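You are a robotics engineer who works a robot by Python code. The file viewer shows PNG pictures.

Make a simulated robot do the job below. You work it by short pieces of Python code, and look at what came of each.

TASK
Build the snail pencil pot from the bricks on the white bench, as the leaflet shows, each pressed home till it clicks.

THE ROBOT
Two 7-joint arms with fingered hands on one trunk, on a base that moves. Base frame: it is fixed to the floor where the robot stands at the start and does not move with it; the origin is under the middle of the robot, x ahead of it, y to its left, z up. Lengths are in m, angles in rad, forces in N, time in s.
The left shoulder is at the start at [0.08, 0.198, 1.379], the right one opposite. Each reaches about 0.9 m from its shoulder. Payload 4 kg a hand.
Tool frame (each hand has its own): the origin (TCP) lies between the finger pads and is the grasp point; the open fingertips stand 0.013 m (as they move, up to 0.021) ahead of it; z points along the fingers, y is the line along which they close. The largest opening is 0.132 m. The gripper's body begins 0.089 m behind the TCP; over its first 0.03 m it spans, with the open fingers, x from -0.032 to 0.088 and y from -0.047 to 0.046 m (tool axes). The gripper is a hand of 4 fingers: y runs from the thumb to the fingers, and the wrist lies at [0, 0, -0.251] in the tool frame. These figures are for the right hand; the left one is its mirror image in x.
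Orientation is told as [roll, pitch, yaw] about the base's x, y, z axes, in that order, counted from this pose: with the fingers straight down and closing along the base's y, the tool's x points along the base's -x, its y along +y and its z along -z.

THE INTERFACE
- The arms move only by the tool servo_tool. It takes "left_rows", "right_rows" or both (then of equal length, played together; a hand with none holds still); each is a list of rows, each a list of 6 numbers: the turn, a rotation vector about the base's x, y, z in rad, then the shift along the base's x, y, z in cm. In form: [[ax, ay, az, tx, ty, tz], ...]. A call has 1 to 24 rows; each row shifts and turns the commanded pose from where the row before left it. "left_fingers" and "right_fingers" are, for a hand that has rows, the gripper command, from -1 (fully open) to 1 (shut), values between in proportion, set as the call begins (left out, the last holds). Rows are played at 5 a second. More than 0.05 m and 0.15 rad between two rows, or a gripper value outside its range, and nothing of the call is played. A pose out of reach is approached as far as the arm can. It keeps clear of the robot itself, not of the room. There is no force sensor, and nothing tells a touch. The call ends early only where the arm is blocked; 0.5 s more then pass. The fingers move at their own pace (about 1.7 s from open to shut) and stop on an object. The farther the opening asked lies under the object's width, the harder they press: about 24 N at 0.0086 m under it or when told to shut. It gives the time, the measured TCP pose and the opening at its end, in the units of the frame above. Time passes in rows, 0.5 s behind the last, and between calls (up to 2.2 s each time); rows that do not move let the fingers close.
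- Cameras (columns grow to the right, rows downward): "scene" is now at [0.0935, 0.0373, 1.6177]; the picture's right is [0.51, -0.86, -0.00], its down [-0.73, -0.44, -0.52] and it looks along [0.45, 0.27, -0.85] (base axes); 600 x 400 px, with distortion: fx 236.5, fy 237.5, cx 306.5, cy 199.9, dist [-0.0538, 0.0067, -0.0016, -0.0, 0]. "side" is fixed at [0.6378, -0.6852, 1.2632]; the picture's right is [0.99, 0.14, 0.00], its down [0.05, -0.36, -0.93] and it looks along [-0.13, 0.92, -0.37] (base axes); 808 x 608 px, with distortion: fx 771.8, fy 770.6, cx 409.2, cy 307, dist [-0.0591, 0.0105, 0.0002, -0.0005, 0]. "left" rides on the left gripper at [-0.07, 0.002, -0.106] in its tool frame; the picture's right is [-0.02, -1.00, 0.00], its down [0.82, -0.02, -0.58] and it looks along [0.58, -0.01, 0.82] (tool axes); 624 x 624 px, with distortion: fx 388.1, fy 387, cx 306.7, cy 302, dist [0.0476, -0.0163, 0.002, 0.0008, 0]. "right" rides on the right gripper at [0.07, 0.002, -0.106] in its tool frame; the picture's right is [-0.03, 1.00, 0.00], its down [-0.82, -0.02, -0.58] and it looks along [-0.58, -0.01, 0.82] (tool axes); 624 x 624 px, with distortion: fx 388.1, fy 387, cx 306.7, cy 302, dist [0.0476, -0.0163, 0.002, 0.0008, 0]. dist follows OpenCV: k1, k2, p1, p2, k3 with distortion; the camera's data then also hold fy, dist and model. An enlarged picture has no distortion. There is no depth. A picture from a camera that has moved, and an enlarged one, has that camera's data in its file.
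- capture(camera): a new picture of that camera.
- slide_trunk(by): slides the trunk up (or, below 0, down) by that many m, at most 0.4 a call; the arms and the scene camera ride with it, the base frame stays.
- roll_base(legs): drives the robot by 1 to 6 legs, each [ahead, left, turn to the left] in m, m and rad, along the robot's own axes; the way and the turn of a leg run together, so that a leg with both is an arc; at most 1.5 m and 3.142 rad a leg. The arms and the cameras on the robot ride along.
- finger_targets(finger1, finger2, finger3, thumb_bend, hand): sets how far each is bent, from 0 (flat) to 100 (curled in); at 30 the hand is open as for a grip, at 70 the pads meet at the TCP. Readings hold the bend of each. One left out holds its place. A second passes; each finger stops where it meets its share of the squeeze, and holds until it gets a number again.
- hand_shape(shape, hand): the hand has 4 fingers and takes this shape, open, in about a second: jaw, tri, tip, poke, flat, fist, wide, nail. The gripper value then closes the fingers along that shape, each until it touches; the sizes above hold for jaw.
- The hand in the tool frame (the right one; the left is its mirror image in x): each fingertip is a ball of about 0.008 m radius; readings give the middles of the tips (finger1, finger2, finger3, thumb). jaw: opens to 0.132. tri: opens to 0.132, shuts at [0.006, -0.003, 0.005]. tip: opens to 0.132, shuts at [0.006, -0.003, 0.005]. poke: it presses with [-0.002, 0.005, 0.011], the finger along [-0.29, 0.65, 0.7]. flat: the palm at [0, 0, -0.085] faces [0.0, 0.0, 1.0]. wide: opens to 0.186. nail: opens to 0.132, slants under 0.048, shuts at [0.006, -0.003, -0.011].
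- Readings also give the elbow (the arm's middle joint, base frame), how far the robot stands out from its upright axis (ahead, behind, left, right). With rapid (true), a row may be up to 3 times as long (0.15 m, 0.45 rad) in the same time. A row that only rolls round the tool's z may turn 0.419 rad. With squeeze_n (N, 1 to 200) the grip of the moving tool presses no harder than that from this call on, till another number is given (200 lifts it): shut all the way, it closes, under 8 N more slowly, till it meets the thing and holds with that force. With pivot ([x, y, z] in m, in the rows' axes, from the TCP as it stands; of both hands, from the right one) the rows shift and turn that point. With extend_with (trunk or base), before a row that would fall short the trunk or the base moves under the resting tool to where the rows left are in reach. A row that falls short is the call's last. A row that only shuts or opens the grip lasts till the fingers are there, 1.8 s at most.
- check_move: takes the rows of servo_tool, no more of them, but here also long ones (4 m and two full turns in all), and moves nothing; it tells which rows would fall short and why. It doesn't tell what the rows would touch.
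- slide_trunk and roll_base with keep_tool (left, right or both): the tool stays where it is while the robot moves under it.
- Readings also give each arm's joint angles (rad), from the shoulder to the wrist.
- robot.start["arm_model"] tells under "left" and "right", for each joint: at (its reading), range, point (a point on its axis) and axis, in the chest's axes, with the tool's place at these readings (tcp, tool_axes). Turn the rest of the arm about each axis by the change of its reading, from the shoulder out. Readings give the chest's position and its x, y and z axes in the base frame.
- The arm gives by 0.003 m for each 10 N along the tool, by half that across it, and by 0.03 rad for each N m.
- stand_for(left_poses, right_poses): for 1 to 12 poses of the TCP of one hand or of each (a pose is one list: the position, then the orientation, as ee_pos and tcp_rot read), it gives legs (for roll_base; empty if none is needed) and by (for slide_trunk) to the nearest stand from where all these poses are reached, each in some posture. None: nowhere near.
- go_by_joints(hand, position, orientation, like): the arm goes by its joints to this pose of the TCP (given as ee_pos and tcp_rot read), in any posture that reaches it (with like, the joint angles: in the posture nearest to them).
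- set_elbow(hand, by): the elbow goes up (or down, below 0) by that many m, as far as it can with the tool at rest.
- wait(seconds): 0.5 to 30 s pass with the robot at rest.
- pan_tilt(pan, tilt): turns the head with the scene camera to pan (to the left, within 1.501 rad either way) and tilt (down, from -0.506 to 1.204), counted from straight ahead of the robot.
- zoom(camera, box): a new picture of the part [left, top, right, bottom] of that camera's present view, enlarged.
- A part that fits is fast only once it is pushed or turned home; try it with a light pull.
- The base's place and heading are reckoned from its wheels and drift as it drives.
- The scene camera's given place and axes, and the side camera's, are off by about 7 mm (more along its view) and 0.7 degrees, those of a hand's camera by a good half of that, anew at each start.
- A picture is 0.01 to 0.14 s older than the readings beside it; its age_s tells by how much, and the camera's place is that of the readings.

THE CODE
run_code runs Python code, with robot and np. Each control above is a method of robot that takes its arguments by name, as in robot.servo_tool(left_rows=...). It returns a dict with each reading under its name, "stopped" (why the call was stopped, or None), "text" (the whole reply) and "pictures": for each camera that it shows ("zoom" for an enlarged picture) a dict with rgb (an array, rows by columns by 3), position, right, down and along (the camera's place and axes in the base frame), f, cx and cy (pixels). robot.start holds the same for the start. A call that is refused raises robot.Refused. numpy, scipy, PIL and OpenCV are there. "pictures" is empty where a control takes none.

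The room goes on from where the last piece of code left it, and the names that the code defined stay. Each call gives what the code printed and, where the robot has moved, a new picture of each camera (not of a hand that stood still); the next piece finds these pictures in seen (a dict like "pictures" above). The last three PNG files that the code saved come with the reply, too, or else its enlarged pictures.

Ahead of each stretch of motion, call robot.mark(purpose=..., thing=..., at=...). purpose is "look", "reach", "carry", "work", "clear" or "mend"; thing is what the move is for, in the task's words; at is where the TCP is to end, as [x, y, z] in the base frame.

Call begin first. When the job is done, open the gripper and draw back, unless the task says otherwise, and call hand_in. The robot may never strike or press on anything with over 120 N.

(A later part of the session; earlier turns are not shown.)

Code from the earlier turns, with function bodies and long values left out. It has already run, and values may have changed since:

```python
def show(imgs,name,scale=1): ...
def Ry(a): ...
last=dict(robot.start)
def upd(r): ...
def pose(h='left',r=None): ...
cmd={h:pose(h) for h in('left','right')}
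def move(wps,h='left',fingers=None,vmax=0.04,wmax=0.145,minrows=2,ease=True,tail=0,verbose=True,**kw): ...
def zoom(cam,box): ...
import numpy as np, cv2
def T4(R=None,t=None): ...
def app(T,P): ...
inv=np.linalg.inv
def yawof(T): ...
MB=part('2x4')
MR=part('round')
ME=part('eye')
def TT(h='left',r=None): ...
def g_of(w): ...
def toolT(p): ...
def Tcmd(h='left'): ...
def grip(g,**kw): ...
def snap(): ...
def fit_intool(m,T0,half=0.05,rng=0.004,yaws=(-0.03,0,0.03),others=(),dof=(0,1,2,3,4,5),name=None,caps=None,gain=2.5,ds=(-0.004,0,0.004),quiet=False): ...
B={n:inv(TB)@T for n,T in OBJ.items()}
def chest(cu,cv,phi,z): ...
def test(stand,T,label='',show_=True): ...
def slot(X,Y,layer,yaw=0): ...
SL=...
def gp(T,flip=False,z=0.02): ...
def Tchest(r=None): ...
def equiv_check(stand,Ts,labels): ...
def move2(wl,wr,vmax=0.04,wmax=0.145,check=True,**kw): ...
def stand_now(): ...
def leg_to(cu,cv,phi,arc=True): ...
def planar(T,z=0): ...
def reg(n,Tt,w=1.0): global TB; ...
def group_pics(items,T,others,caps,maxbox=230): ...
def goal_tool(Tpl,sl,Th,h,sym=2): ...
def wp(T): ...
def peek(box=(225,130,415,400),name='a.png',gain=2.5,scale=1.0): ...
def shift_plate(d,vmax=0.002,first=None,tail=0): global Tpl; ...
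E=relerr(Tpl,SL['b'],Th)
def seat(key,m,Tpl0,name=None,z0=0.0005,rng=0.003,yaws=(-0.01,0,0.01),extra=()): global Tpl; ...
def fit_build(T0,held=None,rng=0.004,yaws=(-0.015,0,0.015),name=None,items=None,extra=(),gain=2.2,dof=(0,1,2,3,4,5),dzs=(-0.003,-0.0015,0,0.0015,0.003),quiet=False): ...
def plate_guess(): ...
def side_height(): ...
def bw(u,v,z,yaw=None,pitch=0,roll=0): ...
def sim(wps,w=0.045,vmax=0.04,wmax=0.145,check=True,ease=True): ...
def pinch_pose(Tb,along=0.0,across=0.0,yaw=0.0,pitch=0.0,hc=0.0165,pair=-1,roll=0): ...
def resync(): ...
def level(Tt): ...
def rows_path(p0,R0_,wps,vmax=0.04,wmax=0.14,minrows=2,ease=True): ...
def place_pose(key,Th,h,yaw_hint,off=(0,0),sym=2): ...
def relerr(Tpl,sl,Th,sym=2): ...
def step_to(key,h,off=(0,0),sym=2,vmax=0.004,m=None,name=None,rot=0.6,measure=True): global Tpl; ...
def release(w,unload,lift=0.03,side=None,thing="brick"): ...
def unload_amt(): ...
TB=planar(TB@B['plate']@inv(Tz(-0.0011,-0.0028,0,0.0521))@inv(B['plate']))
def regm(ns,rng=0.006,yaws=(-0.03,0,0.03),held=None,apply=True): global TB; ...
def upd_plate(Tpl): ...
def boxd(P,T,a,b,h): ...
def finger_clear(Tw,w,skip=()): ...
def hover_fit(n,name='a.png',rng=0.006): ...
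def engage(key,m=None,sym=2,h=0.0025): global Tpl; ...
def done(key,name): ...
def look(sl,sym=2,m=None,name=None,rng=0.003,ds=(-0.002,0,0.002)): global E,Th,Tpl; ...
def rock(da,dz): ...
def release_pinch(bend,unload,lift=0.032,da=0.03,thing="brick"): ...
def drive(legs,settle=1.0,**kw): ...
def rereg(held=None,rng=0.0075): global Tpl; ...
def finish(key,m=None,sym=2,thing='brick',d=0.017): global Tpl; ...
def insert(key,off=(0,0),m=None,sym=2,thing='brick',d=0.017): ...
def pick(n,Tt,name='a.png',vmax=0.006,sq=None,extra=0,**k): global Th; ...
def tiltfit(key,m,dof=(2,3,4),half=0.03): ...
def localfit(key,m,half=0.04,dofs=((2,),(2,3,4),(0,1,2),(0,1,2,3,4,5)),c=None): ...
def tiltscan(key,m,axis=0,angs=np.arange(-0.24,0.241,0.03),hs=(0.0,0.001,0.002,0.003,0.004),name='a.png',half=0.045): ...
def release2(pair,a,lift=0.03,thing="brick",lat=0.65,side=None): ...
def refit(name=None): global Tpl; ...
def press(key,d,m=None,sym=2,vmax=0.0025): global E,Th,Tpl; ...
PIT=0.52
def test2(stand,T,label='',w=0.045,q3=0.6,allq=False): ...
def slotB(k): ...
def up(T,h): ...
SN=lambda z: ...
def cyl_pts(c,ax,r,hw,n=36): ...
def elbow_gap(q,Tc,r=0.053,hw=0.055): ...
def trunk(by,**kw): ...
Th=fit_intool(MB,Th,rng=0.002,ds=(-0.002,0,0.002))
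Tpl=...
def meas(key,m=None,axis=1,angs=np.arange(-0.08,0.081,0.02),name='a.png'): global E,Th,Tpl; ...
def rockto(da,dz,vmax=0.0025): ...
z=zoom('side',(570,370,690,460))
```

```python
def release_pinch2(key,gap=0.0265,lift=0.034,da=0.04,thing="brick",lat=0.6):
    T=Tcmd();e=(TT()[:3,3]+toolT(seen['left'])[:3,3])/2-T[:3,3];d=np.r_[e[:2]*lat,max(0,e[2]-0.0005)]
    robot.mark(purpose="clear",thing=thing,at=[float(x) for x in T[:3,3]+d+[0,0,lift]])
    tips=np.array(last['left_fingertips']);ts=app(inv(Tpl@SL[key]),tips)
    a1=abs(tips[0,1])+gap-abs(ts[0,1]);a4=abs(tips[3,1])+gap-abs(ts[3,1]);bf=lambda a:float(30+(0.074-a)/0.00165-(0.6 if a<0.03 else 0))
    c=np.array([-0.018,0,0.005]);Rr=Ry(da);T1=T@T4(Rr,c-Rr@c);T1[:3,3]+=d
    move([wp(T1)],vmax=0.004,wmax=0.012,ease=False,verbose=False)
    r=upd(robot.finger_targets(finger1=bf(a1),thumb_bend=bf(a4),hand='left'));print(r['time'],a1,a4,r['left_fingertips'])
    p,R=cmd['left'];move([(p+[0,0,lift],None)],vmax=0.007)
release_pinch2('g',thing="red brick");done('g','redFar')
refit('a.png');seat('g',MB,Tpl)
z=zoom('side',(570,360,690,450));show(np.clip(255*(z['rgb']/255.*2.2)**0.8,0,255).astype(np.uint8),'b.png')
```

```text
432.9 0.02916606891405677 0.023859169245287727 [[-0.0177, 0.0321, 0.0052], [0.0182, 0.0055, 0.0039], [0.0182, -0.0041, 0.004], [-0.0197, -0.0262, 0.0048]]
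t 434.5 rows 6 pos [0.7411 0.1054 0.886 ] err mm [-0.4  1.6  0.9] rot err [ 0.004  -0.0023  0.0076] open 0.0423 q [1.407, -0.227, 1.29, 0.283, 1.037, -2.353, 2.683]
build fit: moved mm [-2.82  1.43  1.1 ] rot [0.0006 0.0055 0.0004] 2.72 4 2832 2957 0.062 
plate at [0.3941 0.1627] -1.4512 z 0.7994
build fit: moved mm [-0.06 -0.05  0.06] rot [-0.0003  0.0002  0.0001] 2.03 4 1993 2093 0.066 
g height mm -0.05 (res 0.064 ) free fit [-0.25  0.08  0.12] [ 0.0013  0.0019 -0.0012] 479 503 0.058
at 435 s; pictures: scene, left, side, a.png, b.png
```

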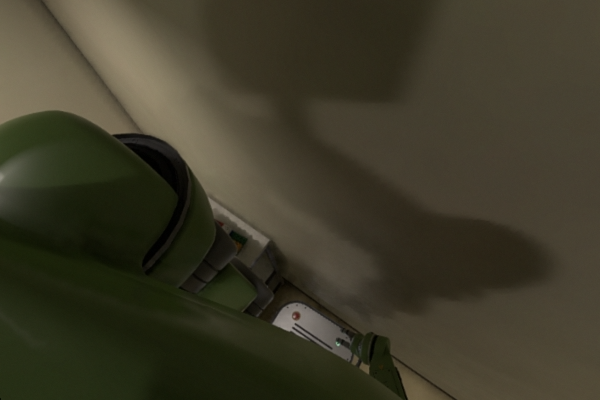

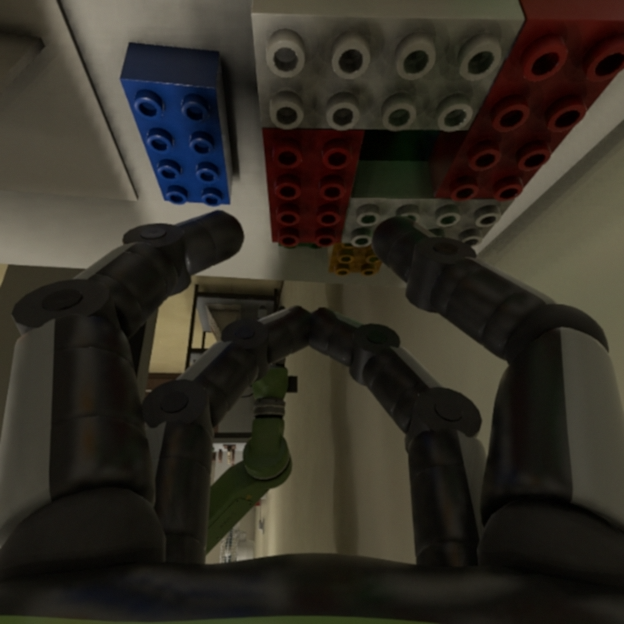

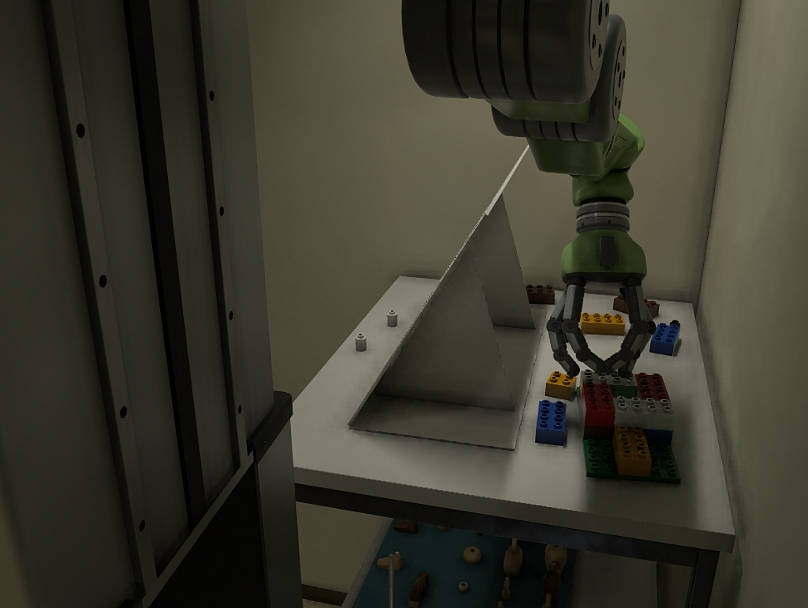

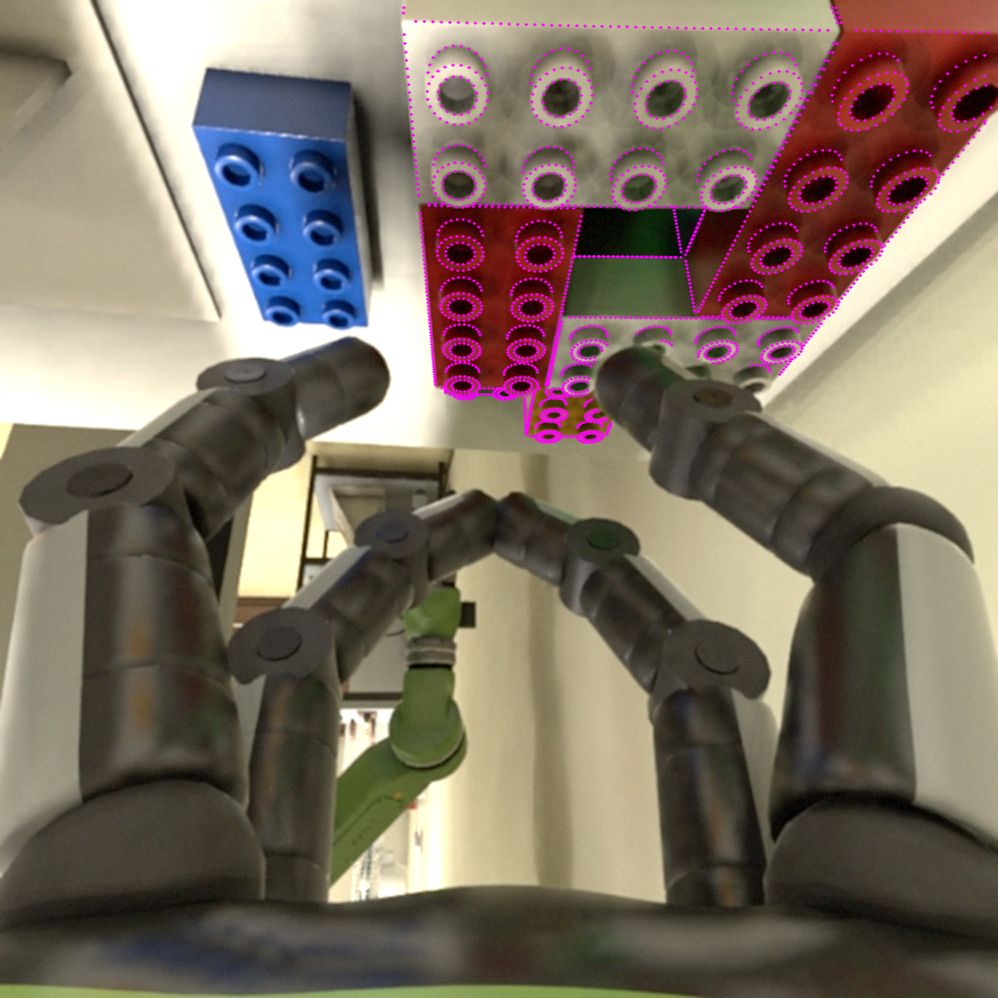

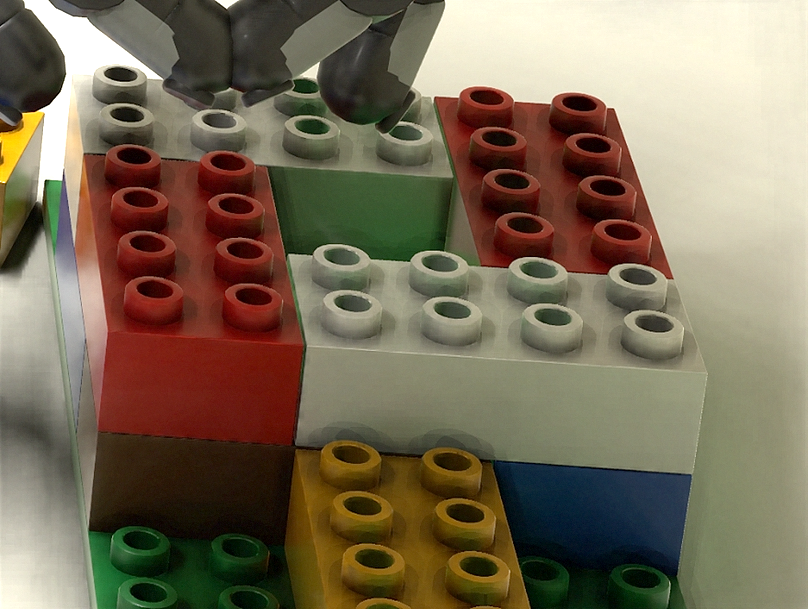

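```python
resync();KJ=dict(yaw=np.pi/2,pitch=PIT,hc=0.0172)
Tg=TB@pinch_pose(B['brownFarR'],**KJ);finger_clear(Tg,0.075,skip=('brownFarR',));DZ=0.165
Thv=up(Tg,0.038+DZ);print((inv(TB)@Thv)[:3,3],Tchest()[2,3])
test2(SN(Tchest()[2,3]-DZ),inv(TB)@Tg,'pick',w=0.075,q3=0.25)
wps=[bw(0.365,0.22,0.915,4.1,pitch=0.25),bw(0.365,0.30,0.96,3.1,pitch=0.1),bw(0.38,0.41,1.0,2.0,pitch=0.25),bw(0.40,0.51,1.025,1.3,pitch=0.47),wp(Thv)]
ok=sim(wps,w=0.075);print(ok)
```

```text
hand clearance mm {'black2': np.float64(11.5), 'lwall': np.float64(19.3), 'wall': np.float64(32.8), 'blueFar': np.float64(38.5)}
[0.4149 0.5547 1.0318] 1.4198
pick         r=0.59 D=0.623 err=0 q [ 1.42  0.78  0.25  0.55  0.62 -1.32 -1.72] arm [106. 120.  23.] hand [33. 19. 81.]
rows 31 min clearance mm [wall,left wall,leaflet] arm [ 47. 120.  65.] @ [18 30  0] hand [27. 19. 57.] @ [15 30  0] ik 0.0 q end [ 1.42  0.74  0.3   0.68  0.67 -1.49 -1.62]
True
at 435 s; pictures: scene, side
```

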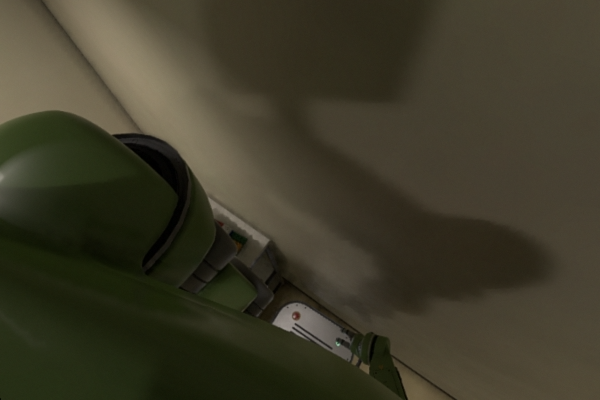

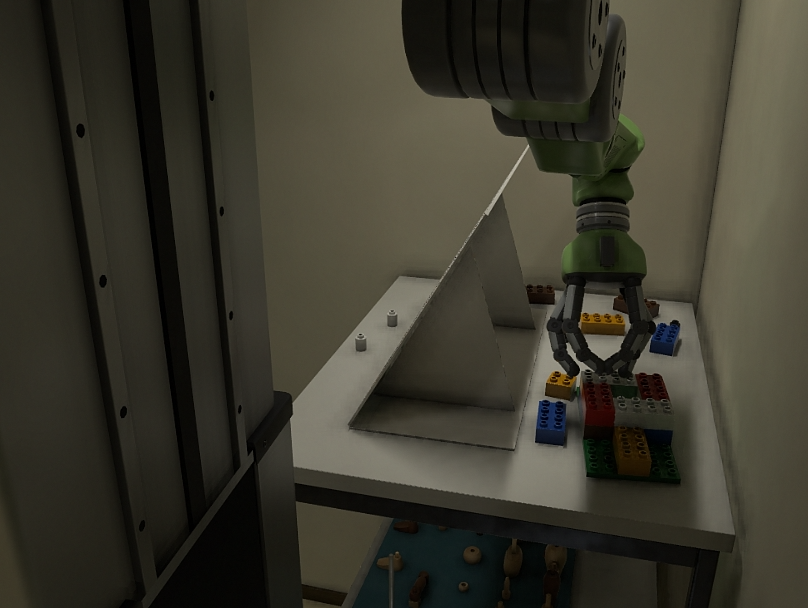

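```python
robot.mark(purpose="reach",thing="brown brick",at=[float(x) for x in Tg[:3,3]])
r=move(wps,fingers=g_of(0.075),tail=0,vmax=0.04)
if not r['stopped']:
    zc=Tchest()[2,3];print(zc,pose()[0][2]-Thv[2,3])
    Rk=cmd['left'][1];r=trunk(-DZ);cmd['left']=(cmd['left'][0],Rk)
    Th=hover_fit('brownFarR');print(last['left_fingertips'],last['left_joint angles'])
```

```text
t 442.4 rows 31 pos [0.8441 0.4909 1.0326] err mm [ 0.  -1.3  0.8] rot err [-0.0024  0.0065  0.0054] open 0.0744 q [1.417, 0.719, 0.33, 0.684, 0.665, -1.506, -1.606]
1.4182 0.0008170616204243863
trunk 444.8 None [0.5398, -0.3623, 1.2566] [0.8432, 0.4917, 0.8686]
fit mm [-45.75  -0.19  53.44] rot [-0.4114 -0.4037  1.5338] 0.809 3.06 566 624 0.055
brownFarR vs map mm [-1.2 -0.6  1.2] -0.0
[[-0.0182, 0.0455, 0.0052], [0.0178, 0.0464, 0.005], [0.0182, -0.0447, 0.0053], [-0.0194, -0.0456, 0.0059]] [1.417, 0.737, 0.278, 0.721, 0.667, -1.506, -1.606]
at 445 s; pictures: scene, right, left, side, a.png
```

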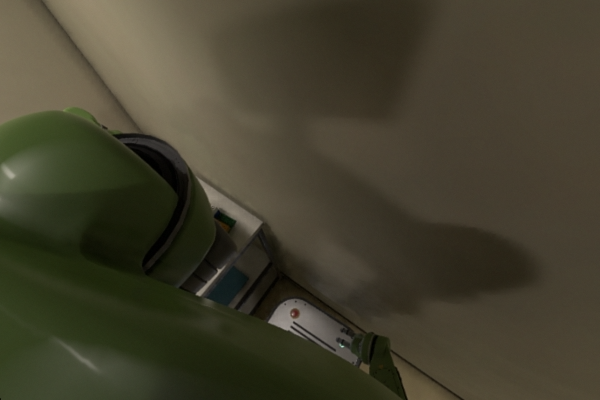

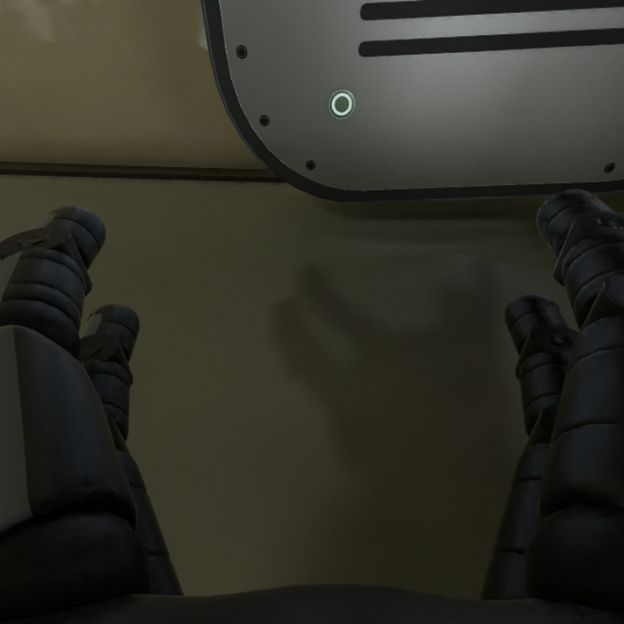

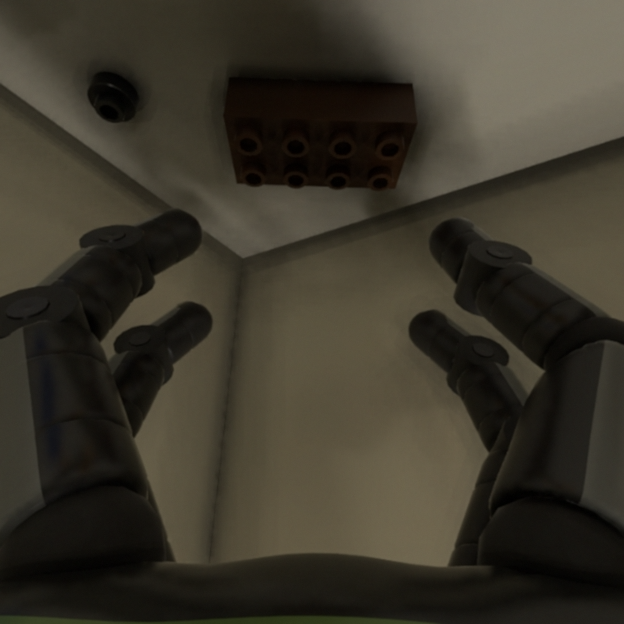

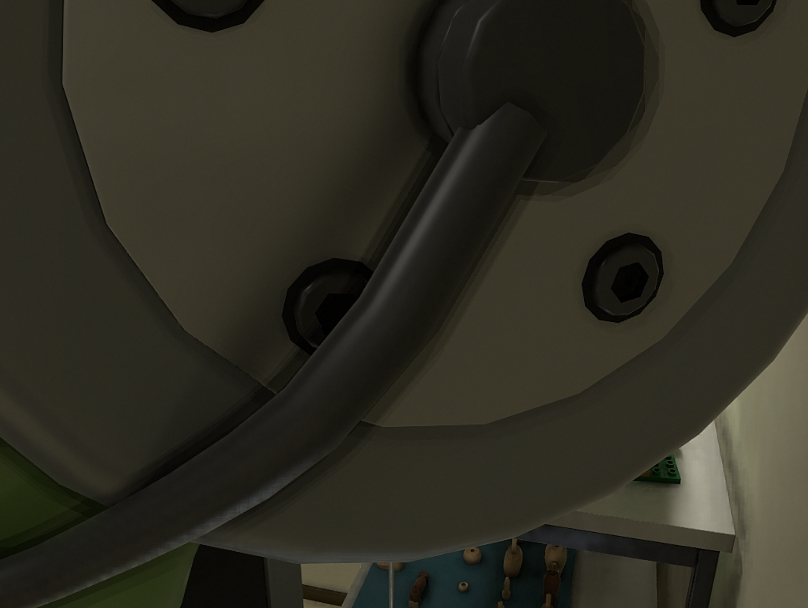

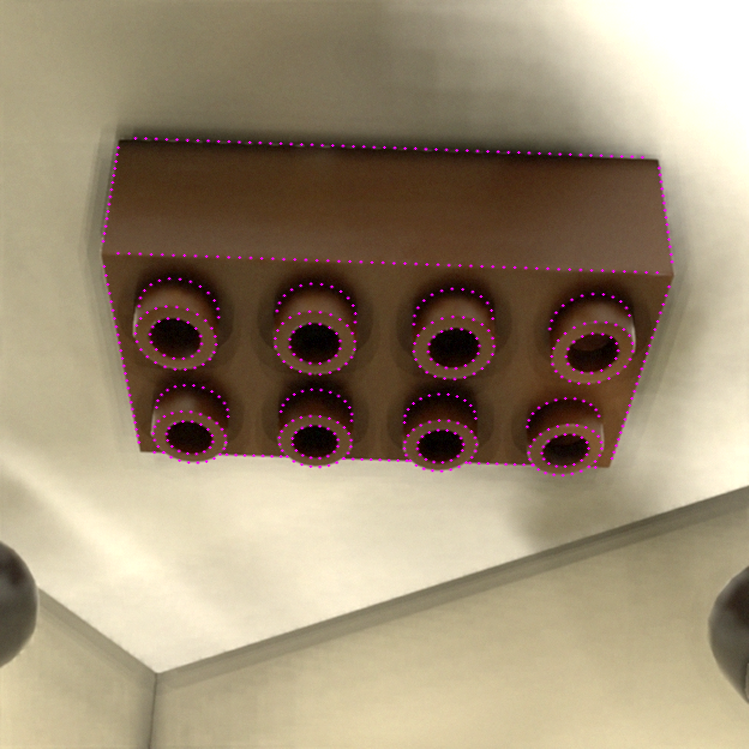

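```python
print({k:(v if not hasattr(v,'shape') else v.shape) for k,v in ME.items()},{k:(v if not hasattr(v,'shape') else v.shape) for k,v in MR.items()})
Te=fit_intool(ME,inv(TT())@TB@B['black2'],half=0.016,rng=0.004,yaws=(0,),dof=(0,1,2),ds=(0,),name='b.png',gain=4.0)
print((inv(TB)@TT()@Te)[:3,3],B['black2'][:3,3])
Th=pick('brownFarR',Th,extra=0,**KJ)
```

```text
{'P': (192, 3), 'D': (192, 3), 'K': (192,), 'boxes': [], 'cyl': (2, 5), 'H': 0.0071, 'studs': (1, 2)} {'P': (192, 3), 'D': (192, 3), 'K': (192,), 'boxes': [], 'cyl': (2, 5), 'H': 0.0192, 'studs': (1, 2)}
fit mm [-52.73  74.04  51.42] rot [-0.2135 -0.4867  0.8008] 0.96 2.52 117 143 0.037
[0.466  0.4977 0.7977] [0.4658 0.4953 0.7983]
t 446.6 rows 8 pos [0.8431 0.4922 0.8283] err mm [-0.2  0.6 -1.2] rot err [-0.0012  0.0032  0.0072] open 0.0744 q [1.421, 0.768, 0.19, 0.661, 0.627, -1.368, -1.688]
grip 447.9 0.0564 [[-0.0187, 0.0403, 0.0057], [0.0176, 0.0304, 0.0047], [0.0175, -0.0301, 0.004], [-0.0199, -0.0392, 0.0057]] [51.0, 56.0, 57.0, 51.0] None
fit mm [-25.12   0.17  17.98] rot [-0.4275 -0.3991  1.5371] 0.832 2.54 543 608 0.07
tips in part [[40.3, -0.2, 13.2], [30.4, 30.6, 32.5], [-30.0, 29.5, 34.0], [-39.1, -2.1, 13.9]]
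at 448 s; pictures: scene, left, side, b.png, a.png
```

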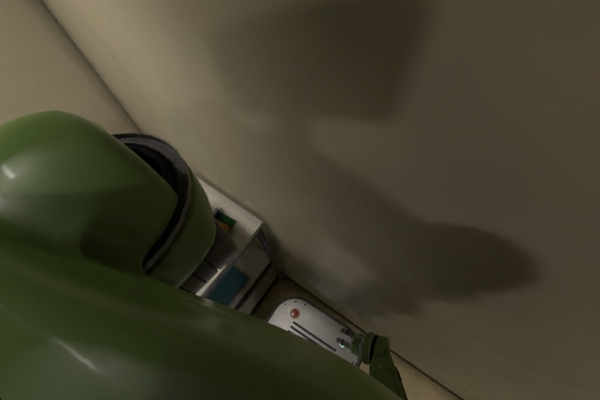

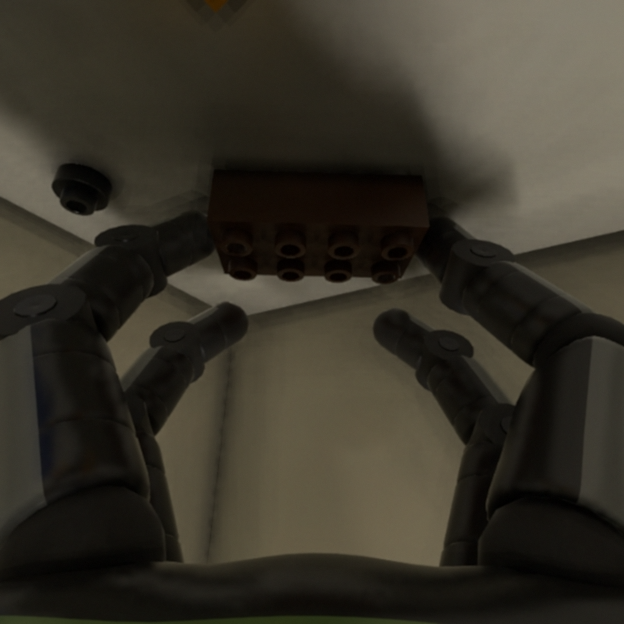

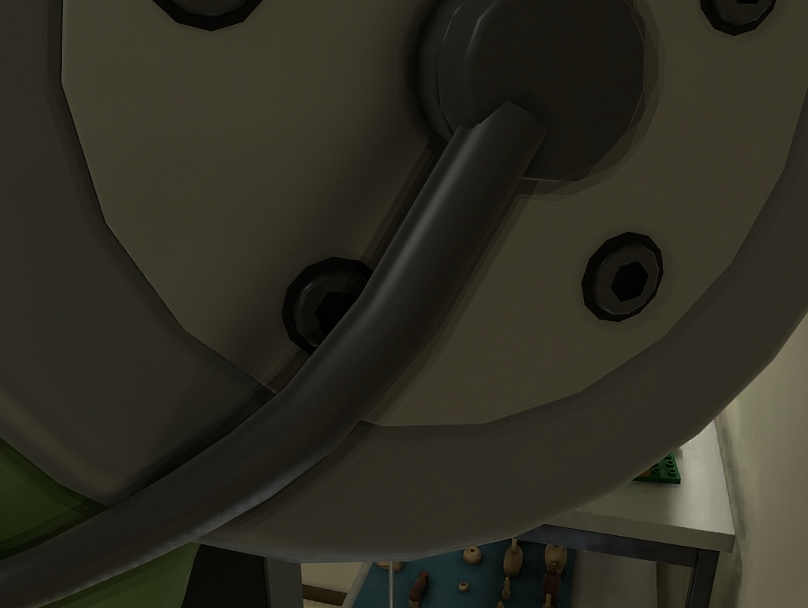

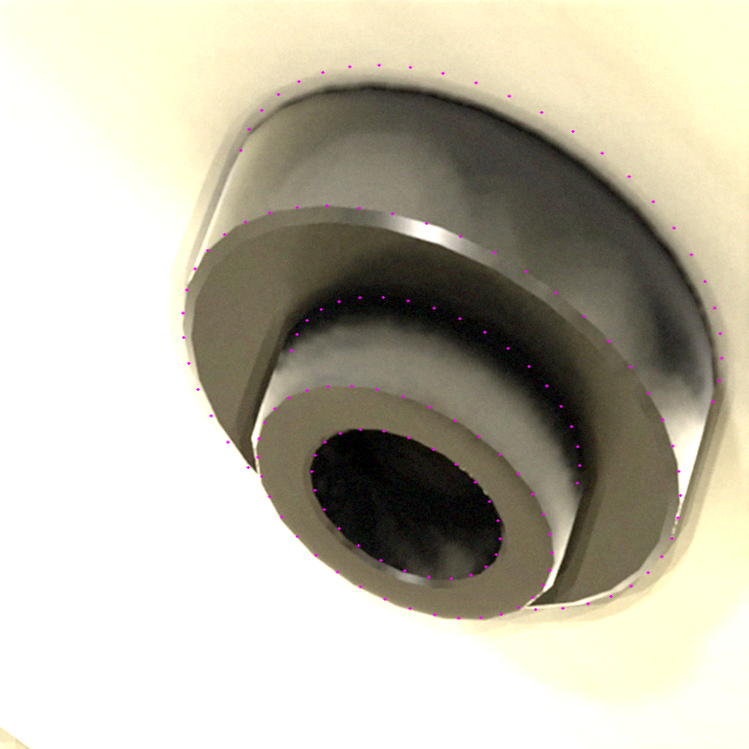

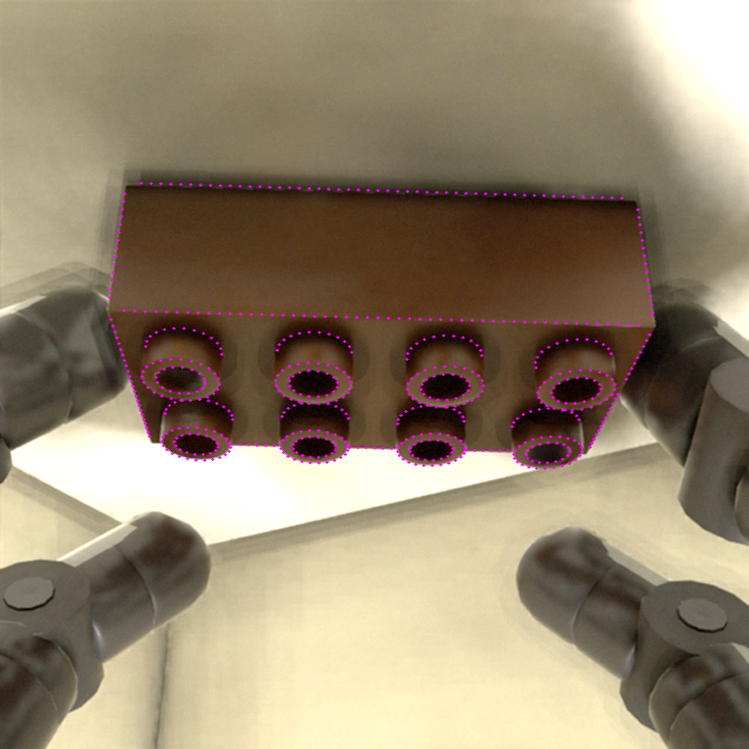

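```python
snap();Th=fit_intool(MB,Th,rng=0.002,ds=(-0.002,0,0.002));tp=app(inv(Th),np.array(last['left_fingertips']));print(np.round(tp*1000,1).tolist(),(inv(TB)@TT()@Th)[:3,3])
hc=(tp[0,2]+tp[3,2])/2;print(hc)
if hc<0.0155:
    robot.mark(purpose="mend",thing="brown brick",at=[float(x) for x in cmd['left'][0]+[0,0,0.0172-hc]])
    r=upd(robot.finger_targets(finger1=49,thumb_bend=49,hand='left'));print(r['time'],r['left_fingertips'])
    p,R=cmd['left'];move([(p+[0,0,0.017-hc],None)],vmax=0.002,ease=False)
    grip(1.0);r=upd(robot.wait(seconds=1.0));snap()
    T0=Th.copy();T0[:3,3]+=Th[:3,:3]@[0,0,-(0.017-hc)]
    Th=fit_intool(MB,T0,name='a.png');tp=app(inv(Th),np.array(last['left_fingertips']));print(np.round(tp*1000,1).tolist(),(inv(TB)@TT()@Th)[:3,3])
```

```text
fit mm [-25.03   0.17  18.07] rot [-0.4263 -0.3976  1.5383] 0.848 1.49 531 609 0.075
[[40.4, -0.3, 13.2], [30.4, 30.5, 32.5], [-30.1, 29.4, 34.0], [-39.1, -2.2, 13.9]] [0.4071 0.5435 0.8002]
0.013563511115770106
448.9 [[-0.0176, 0.0429, 0.0048], [0.0182, 0.0259, 0.0047], [0.0181, -0.0246, 0.0051], [-0.0194, -0.0416, 0.0062]]
t 449.6 rows 2 pos [0.8428 0.4916 0.8315] err mm [-0.5 -0.  -1.5] rot err [-0.0024  0.0065  0.0062] open 0.0694 q [1.419, 0.763, 0.201, 0.67, 0.628, -1.384, -1.677]
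grip 450.3 0.0467 [[-0.0178, 0.0393, 0.0053], [0.0178, 0.0201, 0.005], [0.0182, -0.0188, 0.0049], [-0.0186, -0.0368, 0.0056]] [51.0, 63.0, 63.0, 53.0] None
fit mm [-27.31   0.84  21.52] rot [-0.4039 -0.4185  1.5299] 0.798 2.31 531 594 0.083
[[38.3, -0.0, 19.1], [5.6, 31.0, 36.9], [-6.9, 30.6, 36.5], [-38.2, -1.3, 17.8]] [0.4073 0.5425 0.7993]
at 451 s; pictures: scene, left, side, a.png
```

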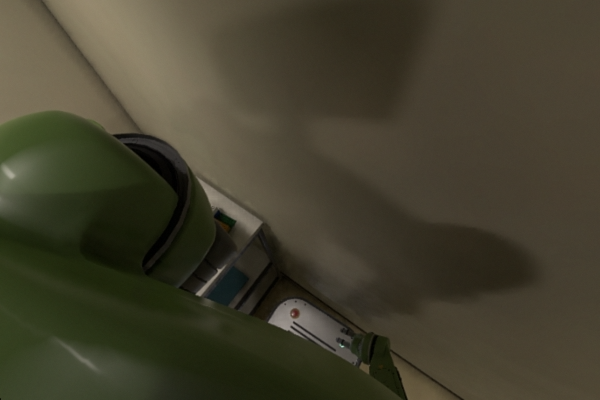

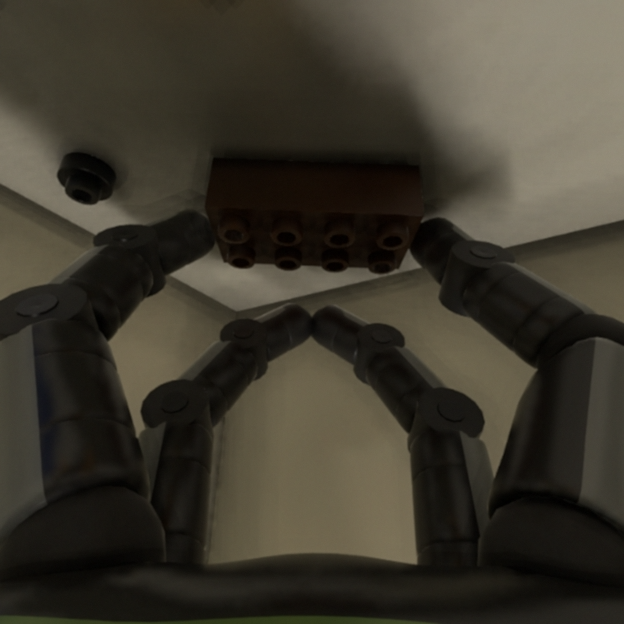

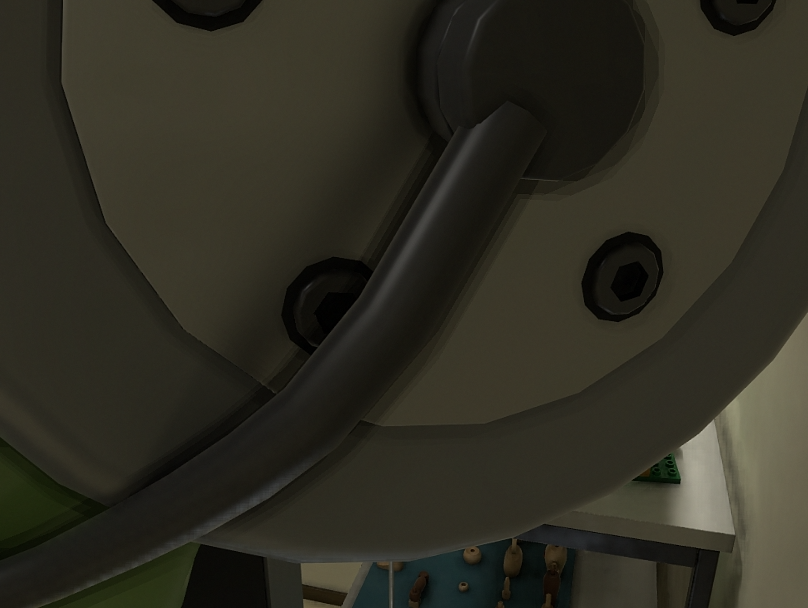

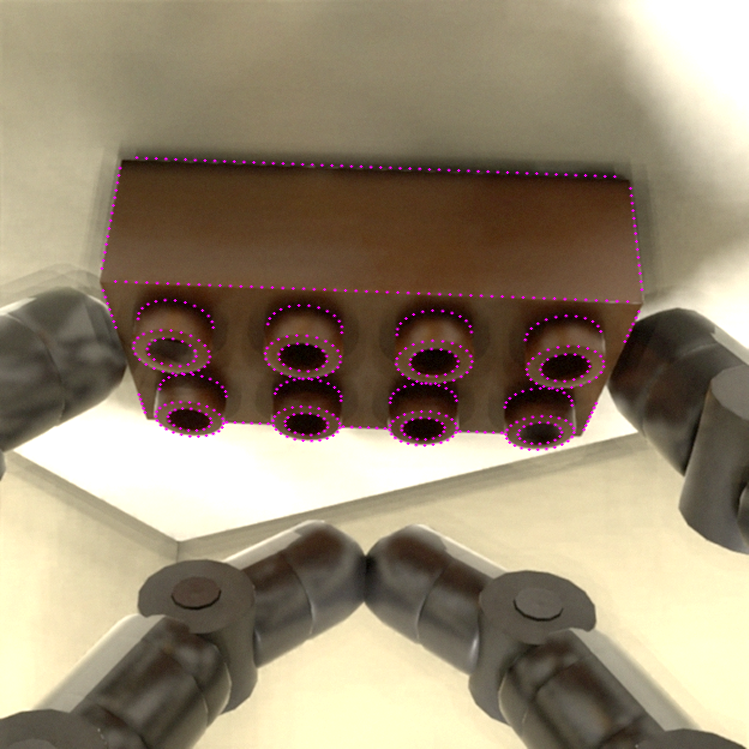

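```python
r=upd(robot.wait(seconds=0.6));print(r['left_fingertips'])
Tp0=place_pose('j',Th,0.0,0.1)
robot.mark(purpose="carry",thing="brown brick",at=[float(x) for x in Tp0[:3,3]])
Rk=cmd['left'][1];r=trunk(0.125);cmd['left']=(cmd['left'][0],Rk)
Th=fit_intool(MB,Th,rng=0.003,ds=(-0.002,0,0.002),name='a.png');print('tips in part',np.round(app(inv(Th),np.array(last['left_fingertips']))*1000,1).tolist())
Tp=place_pose('j',Th,0.016,0.1);Tp0=place_pose('j',Th,0.0,0.1);pb=(inv(TB)@Tp)[:3,3];print(pb,yawof(inv(TB)@Tp));finger_clear(Tp0,0.074)
wps=[bw(0.42,0.40,0.935,0.7,pitch=0.45),bw(0.435,0.25,0.915,0.25,pitch=0.48),(app(TB,[pb[0],pb[1]+0.015,pb[2]+0.012]),Tp[:3,:3]),wp(Tp)]
ok=sim(wps+[wp(Tp0)],w=0.062);print(ok)
```

```text
[[-0.0178, 0.0372, 0.0055], [0.0179, 0.005, 0.0045], [0.0176, -0.0053, 0.0037], [-0.0189, -0.0353, 0.0055]]
trunk 453.9 None [0.5408, -0.3608, 1.3787] [0.8445, 0.4913, 0.9548]
fit mm [-27.45   1.15  20.97] rot [-0.4066 -0.4161  1.5277] 0.842 1.88 510 586 0.068
tips in part [[36.0, 0.4, 18.4], [3.8, 31.0, 37.0], [-6.5, 30.4, 37.5], [-36.5, -0.2, 17.5]]
[0.4388 0.1694 0.8917] 0.1172838264432425
hand clearance mm {'f': np.float64(5.4), 'e': np.float64(10.1), 'h': np.float64(13.0), 'a': np.float64(24.6)}
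rows 14 min clearance mm [wall,left wall,leaflet] arm [107. 128.  27.] @ [0 0 6] hand [36. 33. 65.] @ [ 0  0 11] ik 0.0 q end [ 1.45 -0.46  0.57  1.67  1.2  -2.05 -2.19]
True
at 454 s; pictures: scene, right, left, side, a.png
```

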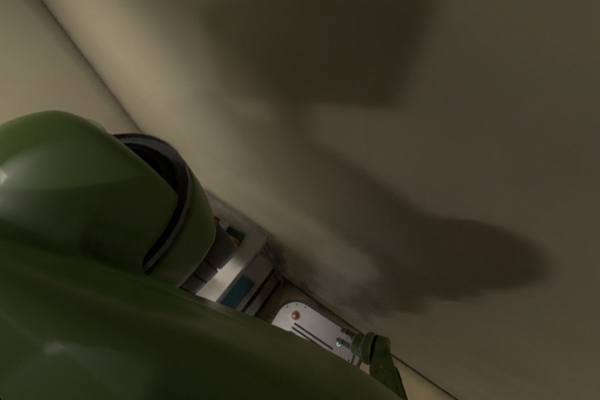

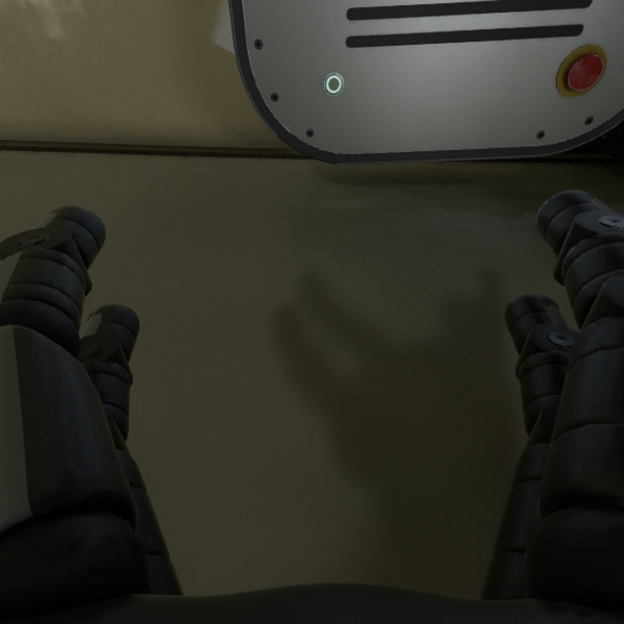

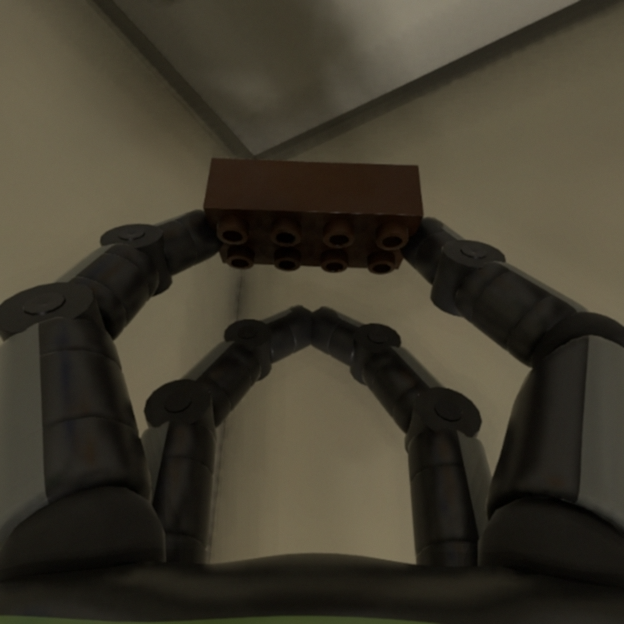

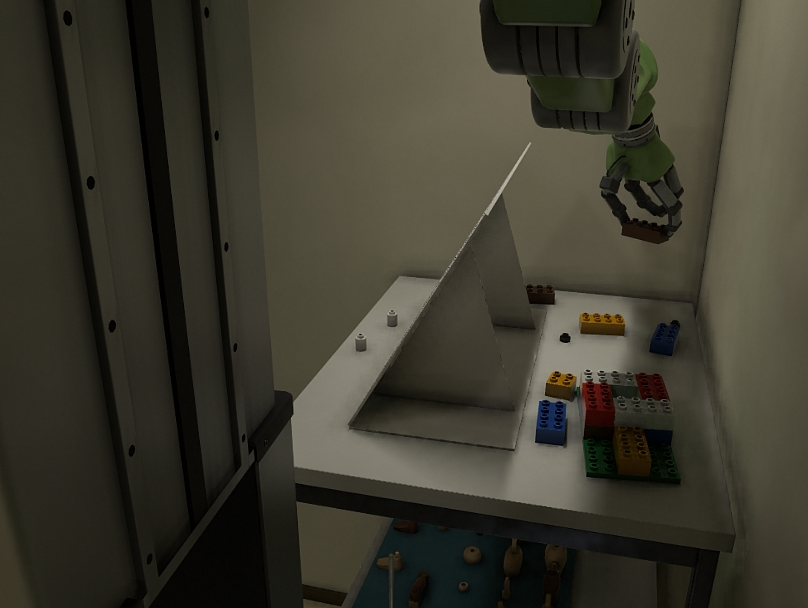

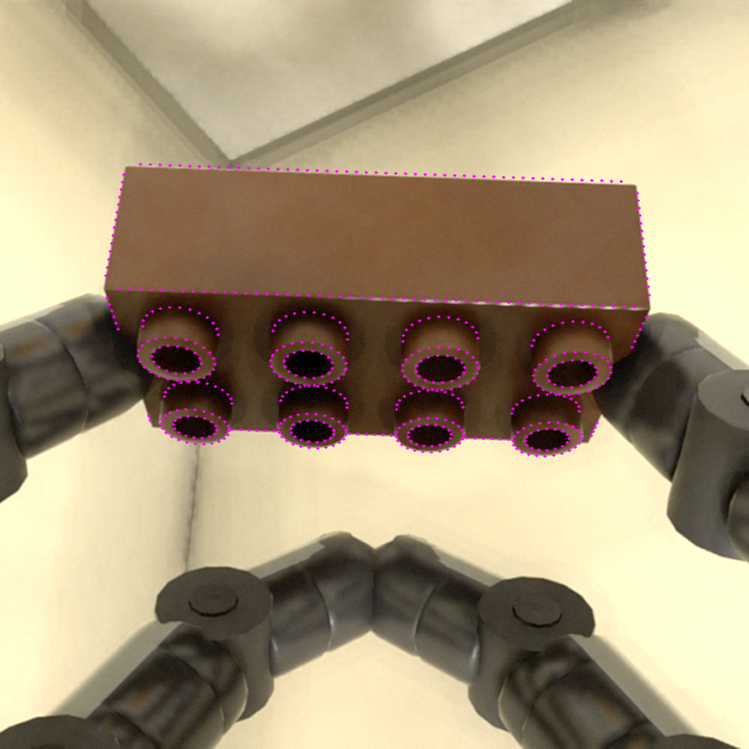

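```python
r=move(wps,tail=2,vmax=0.04)
if not r['stopped']:
    Tpl=plate_guess();look(SL['j'],2,MB,name='a.png',rng=0.006)
```

```text
t 457.7 rows 16 pos [0.8157 0.1066 0.8952] err mm [-1.8 -0.4  3.5] rot err [0.0031 0.001  0.0078] open 0.0365 q [1.449, -0.506, 0.672, 1.651, 1.23, -2.091, -2.143]
build fit: moved mm [ 0.63 -1.19  1.25] rot [-0.0055  0.0001  0.0016] 3.27 3 2360 2436 0.064 
fit mm [-27.42   1.14  21.18] rot [-0.4054 -0.4141  1.5284] 0.824 1.44 518 586 0.068
held vs slot (plate axes): mm [-0.19 -0.9  18.27] rot [0.0065 0.0026 0.0057]
plate in bench [0.393  0.162  0.7995] tips in part [[36.0, 0.3, 18.5], [3.8, 30.9, 37.1], [-6.5, 30.3, 37.6], [-36.5, -0.3, 17.7]]
at 458 s; pictures: scene, left, side, a.png
```

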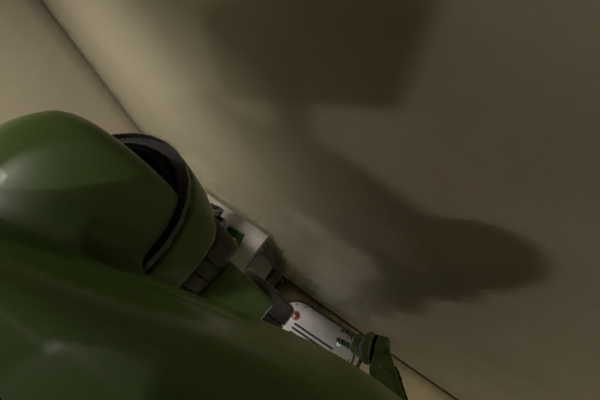

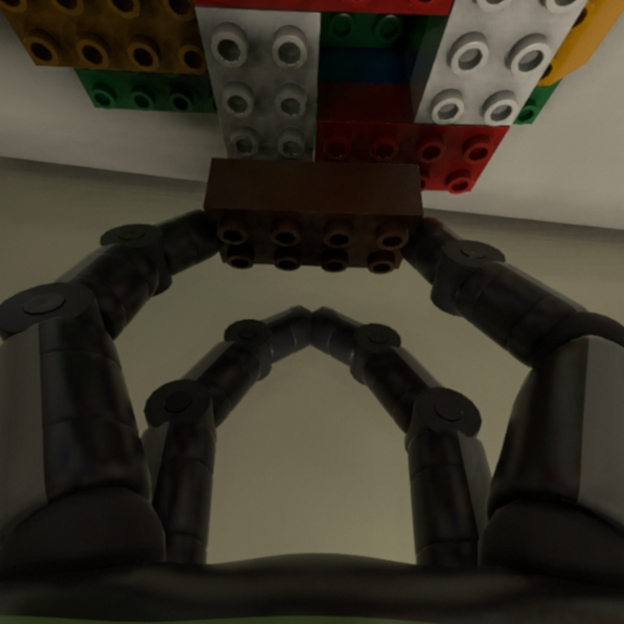

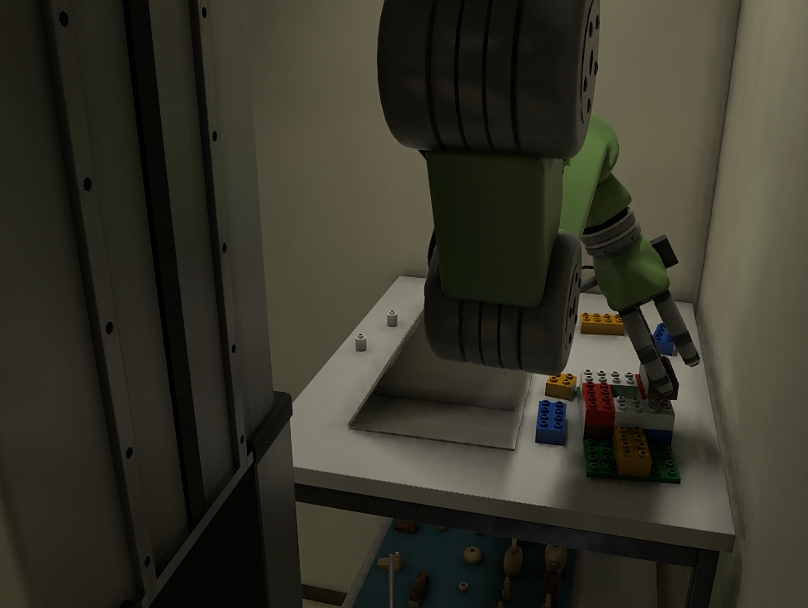

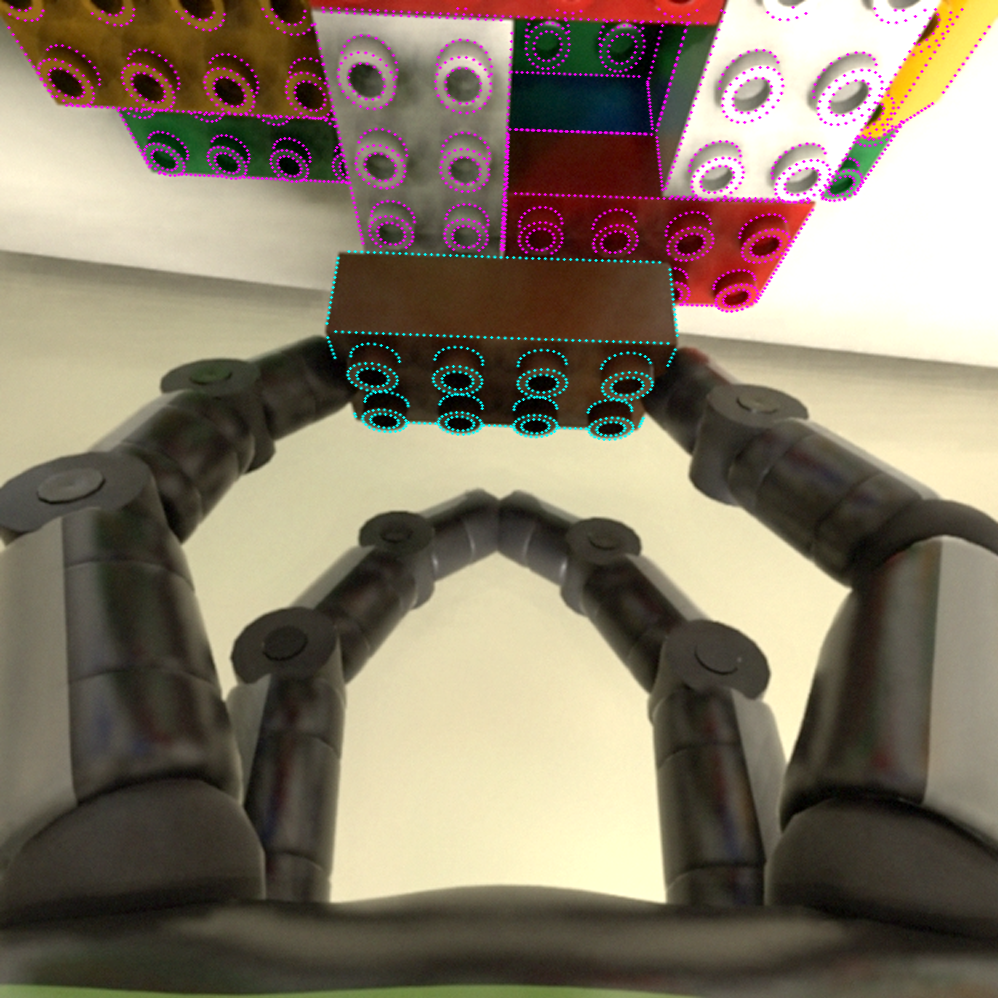

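```python
LAT=(0,0.0028)
res=insert('j',m=MB,thing="brown brick",d=0.016)
print(res)
if res is not None: seat('j',MB,Tpl)
def sidezoom(box=(570,345,700,443),name='b.png',gain=2.2):
    z=zoom('side',box);show(np.clip(255*(z['rgb']/255.*gain)**0.8,0,255).astype(np.uint8),name)
sidezoom((590,350,710,440))
```

```text
plate at [0.393 0.162] -1.4496 z 0.7995
t 458.8 rows 5 pos [0.8179 0.1076 0.8822] err mm [-0.6  0.9  2.3] rot err [-0.0005  0.0052  0.0022] open 0.0365 q [1.438, -0.483, 0.644, 1.625, 1.204, -2.058, -2.175]
build fit: moved mm [ 1.08 -0.45 -0.12] rot [0.0041 0.0034 0.0057] 2.23 3 2283 2358 0.068 
fit mm [-27.52   1.11  21.05] rot [-0.4054 -0.4159  1.5278] 0.82 1.52 517 586 0.063
held vs slot (plate axes): mm [-1.1   0.52  6.55] rot [-0.0027 -0.0014 -0.0028]
plate in bench [0.3934 0.1621 0.7985] tips in part [[36.0, 0.4, 18.5], [3.8, 31.0, 37.1], [-6.5, 30.4, 37.6], [-36.5, -0.1, 17.6]]
t 460.1 rows 6 pos [0.8169 0.1062 0.8789] err mm [-1.1  0.5  3.1] rot err [0.0013 0.0051 0.0032] open 0.0365 q [1.442, -0.483, 0.637, 1.625, 1.197, -2.047, -2.187]
build fit: moved mm [ 0.23 -0.01  0.54] rot [-0.0001 -0.0012 -0.0021] 1.74 6 3565 3681 0.066 
fit mm [-27.28   1.34  20.68] rot [-0.4037 -0.411   1.5284] 0.864 1.51 519 586 0.07
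held vs slot (plate axes): mm [-0.    0.03  3.4 ] rot [ 0.0016 -0.0021 -0.0012]
plate in bench [0.393  0.1616 0.7987] tips in part [[35.8, 0.5, 18.0], [3.7, 31.2, 36.5], [-6.6, 30.5, 37.0], [-36.7, -0.1, 17.2]]
plate at [0.393  0.1616] -1.4506 z 0.7987
t 461.9 rows 8 pos [0.8174 0.1078 0.8733] err mm [-3.4  2.2 13.5] rot err [0.0065 0.0061 0.0032] open 0.0363 q [1.429, -0.466, 0.616, 1.609, 1.169, -2.011, -2.206]
build fit: moved mm [-0.35 -0.51  0.14] rot [-0.0035 -0.0013 -0.0022] 1.81 6 3559 3653 0.071 
j fit [-0.   -0.1   0.45] [-0.0397  0.0003 -0.001 ] 0.88 491 566 0.067
corner heights [ 1.1   1.08 -0.18 -0.19]
held vs slot (plate axes): mm [-0.   -0.1   0.45] rot [-0.0397  0.0003 -0.001 ]
tips in slot [[36.2, 1.1, 16.8], [2.4, 32.3, 34.5], [-7.9, 31.7, 35.0], [-36.7, 0.8, 16.8]]
0.00045137073936570016
build fit: moved mm [ 0.   -0.01  0.  ] rot [-0.0001 -0.0001  0.    ] 1.83 6 3173 3255 0.069 
j height mm 0.51 (res 0.128 ) free fit [-0.   -0.14  0.49] [-0.0395  0.0007 -0.0001] 495 568 0.069
at 462 s; pictures: scene, left, side, a.png, b.png
```

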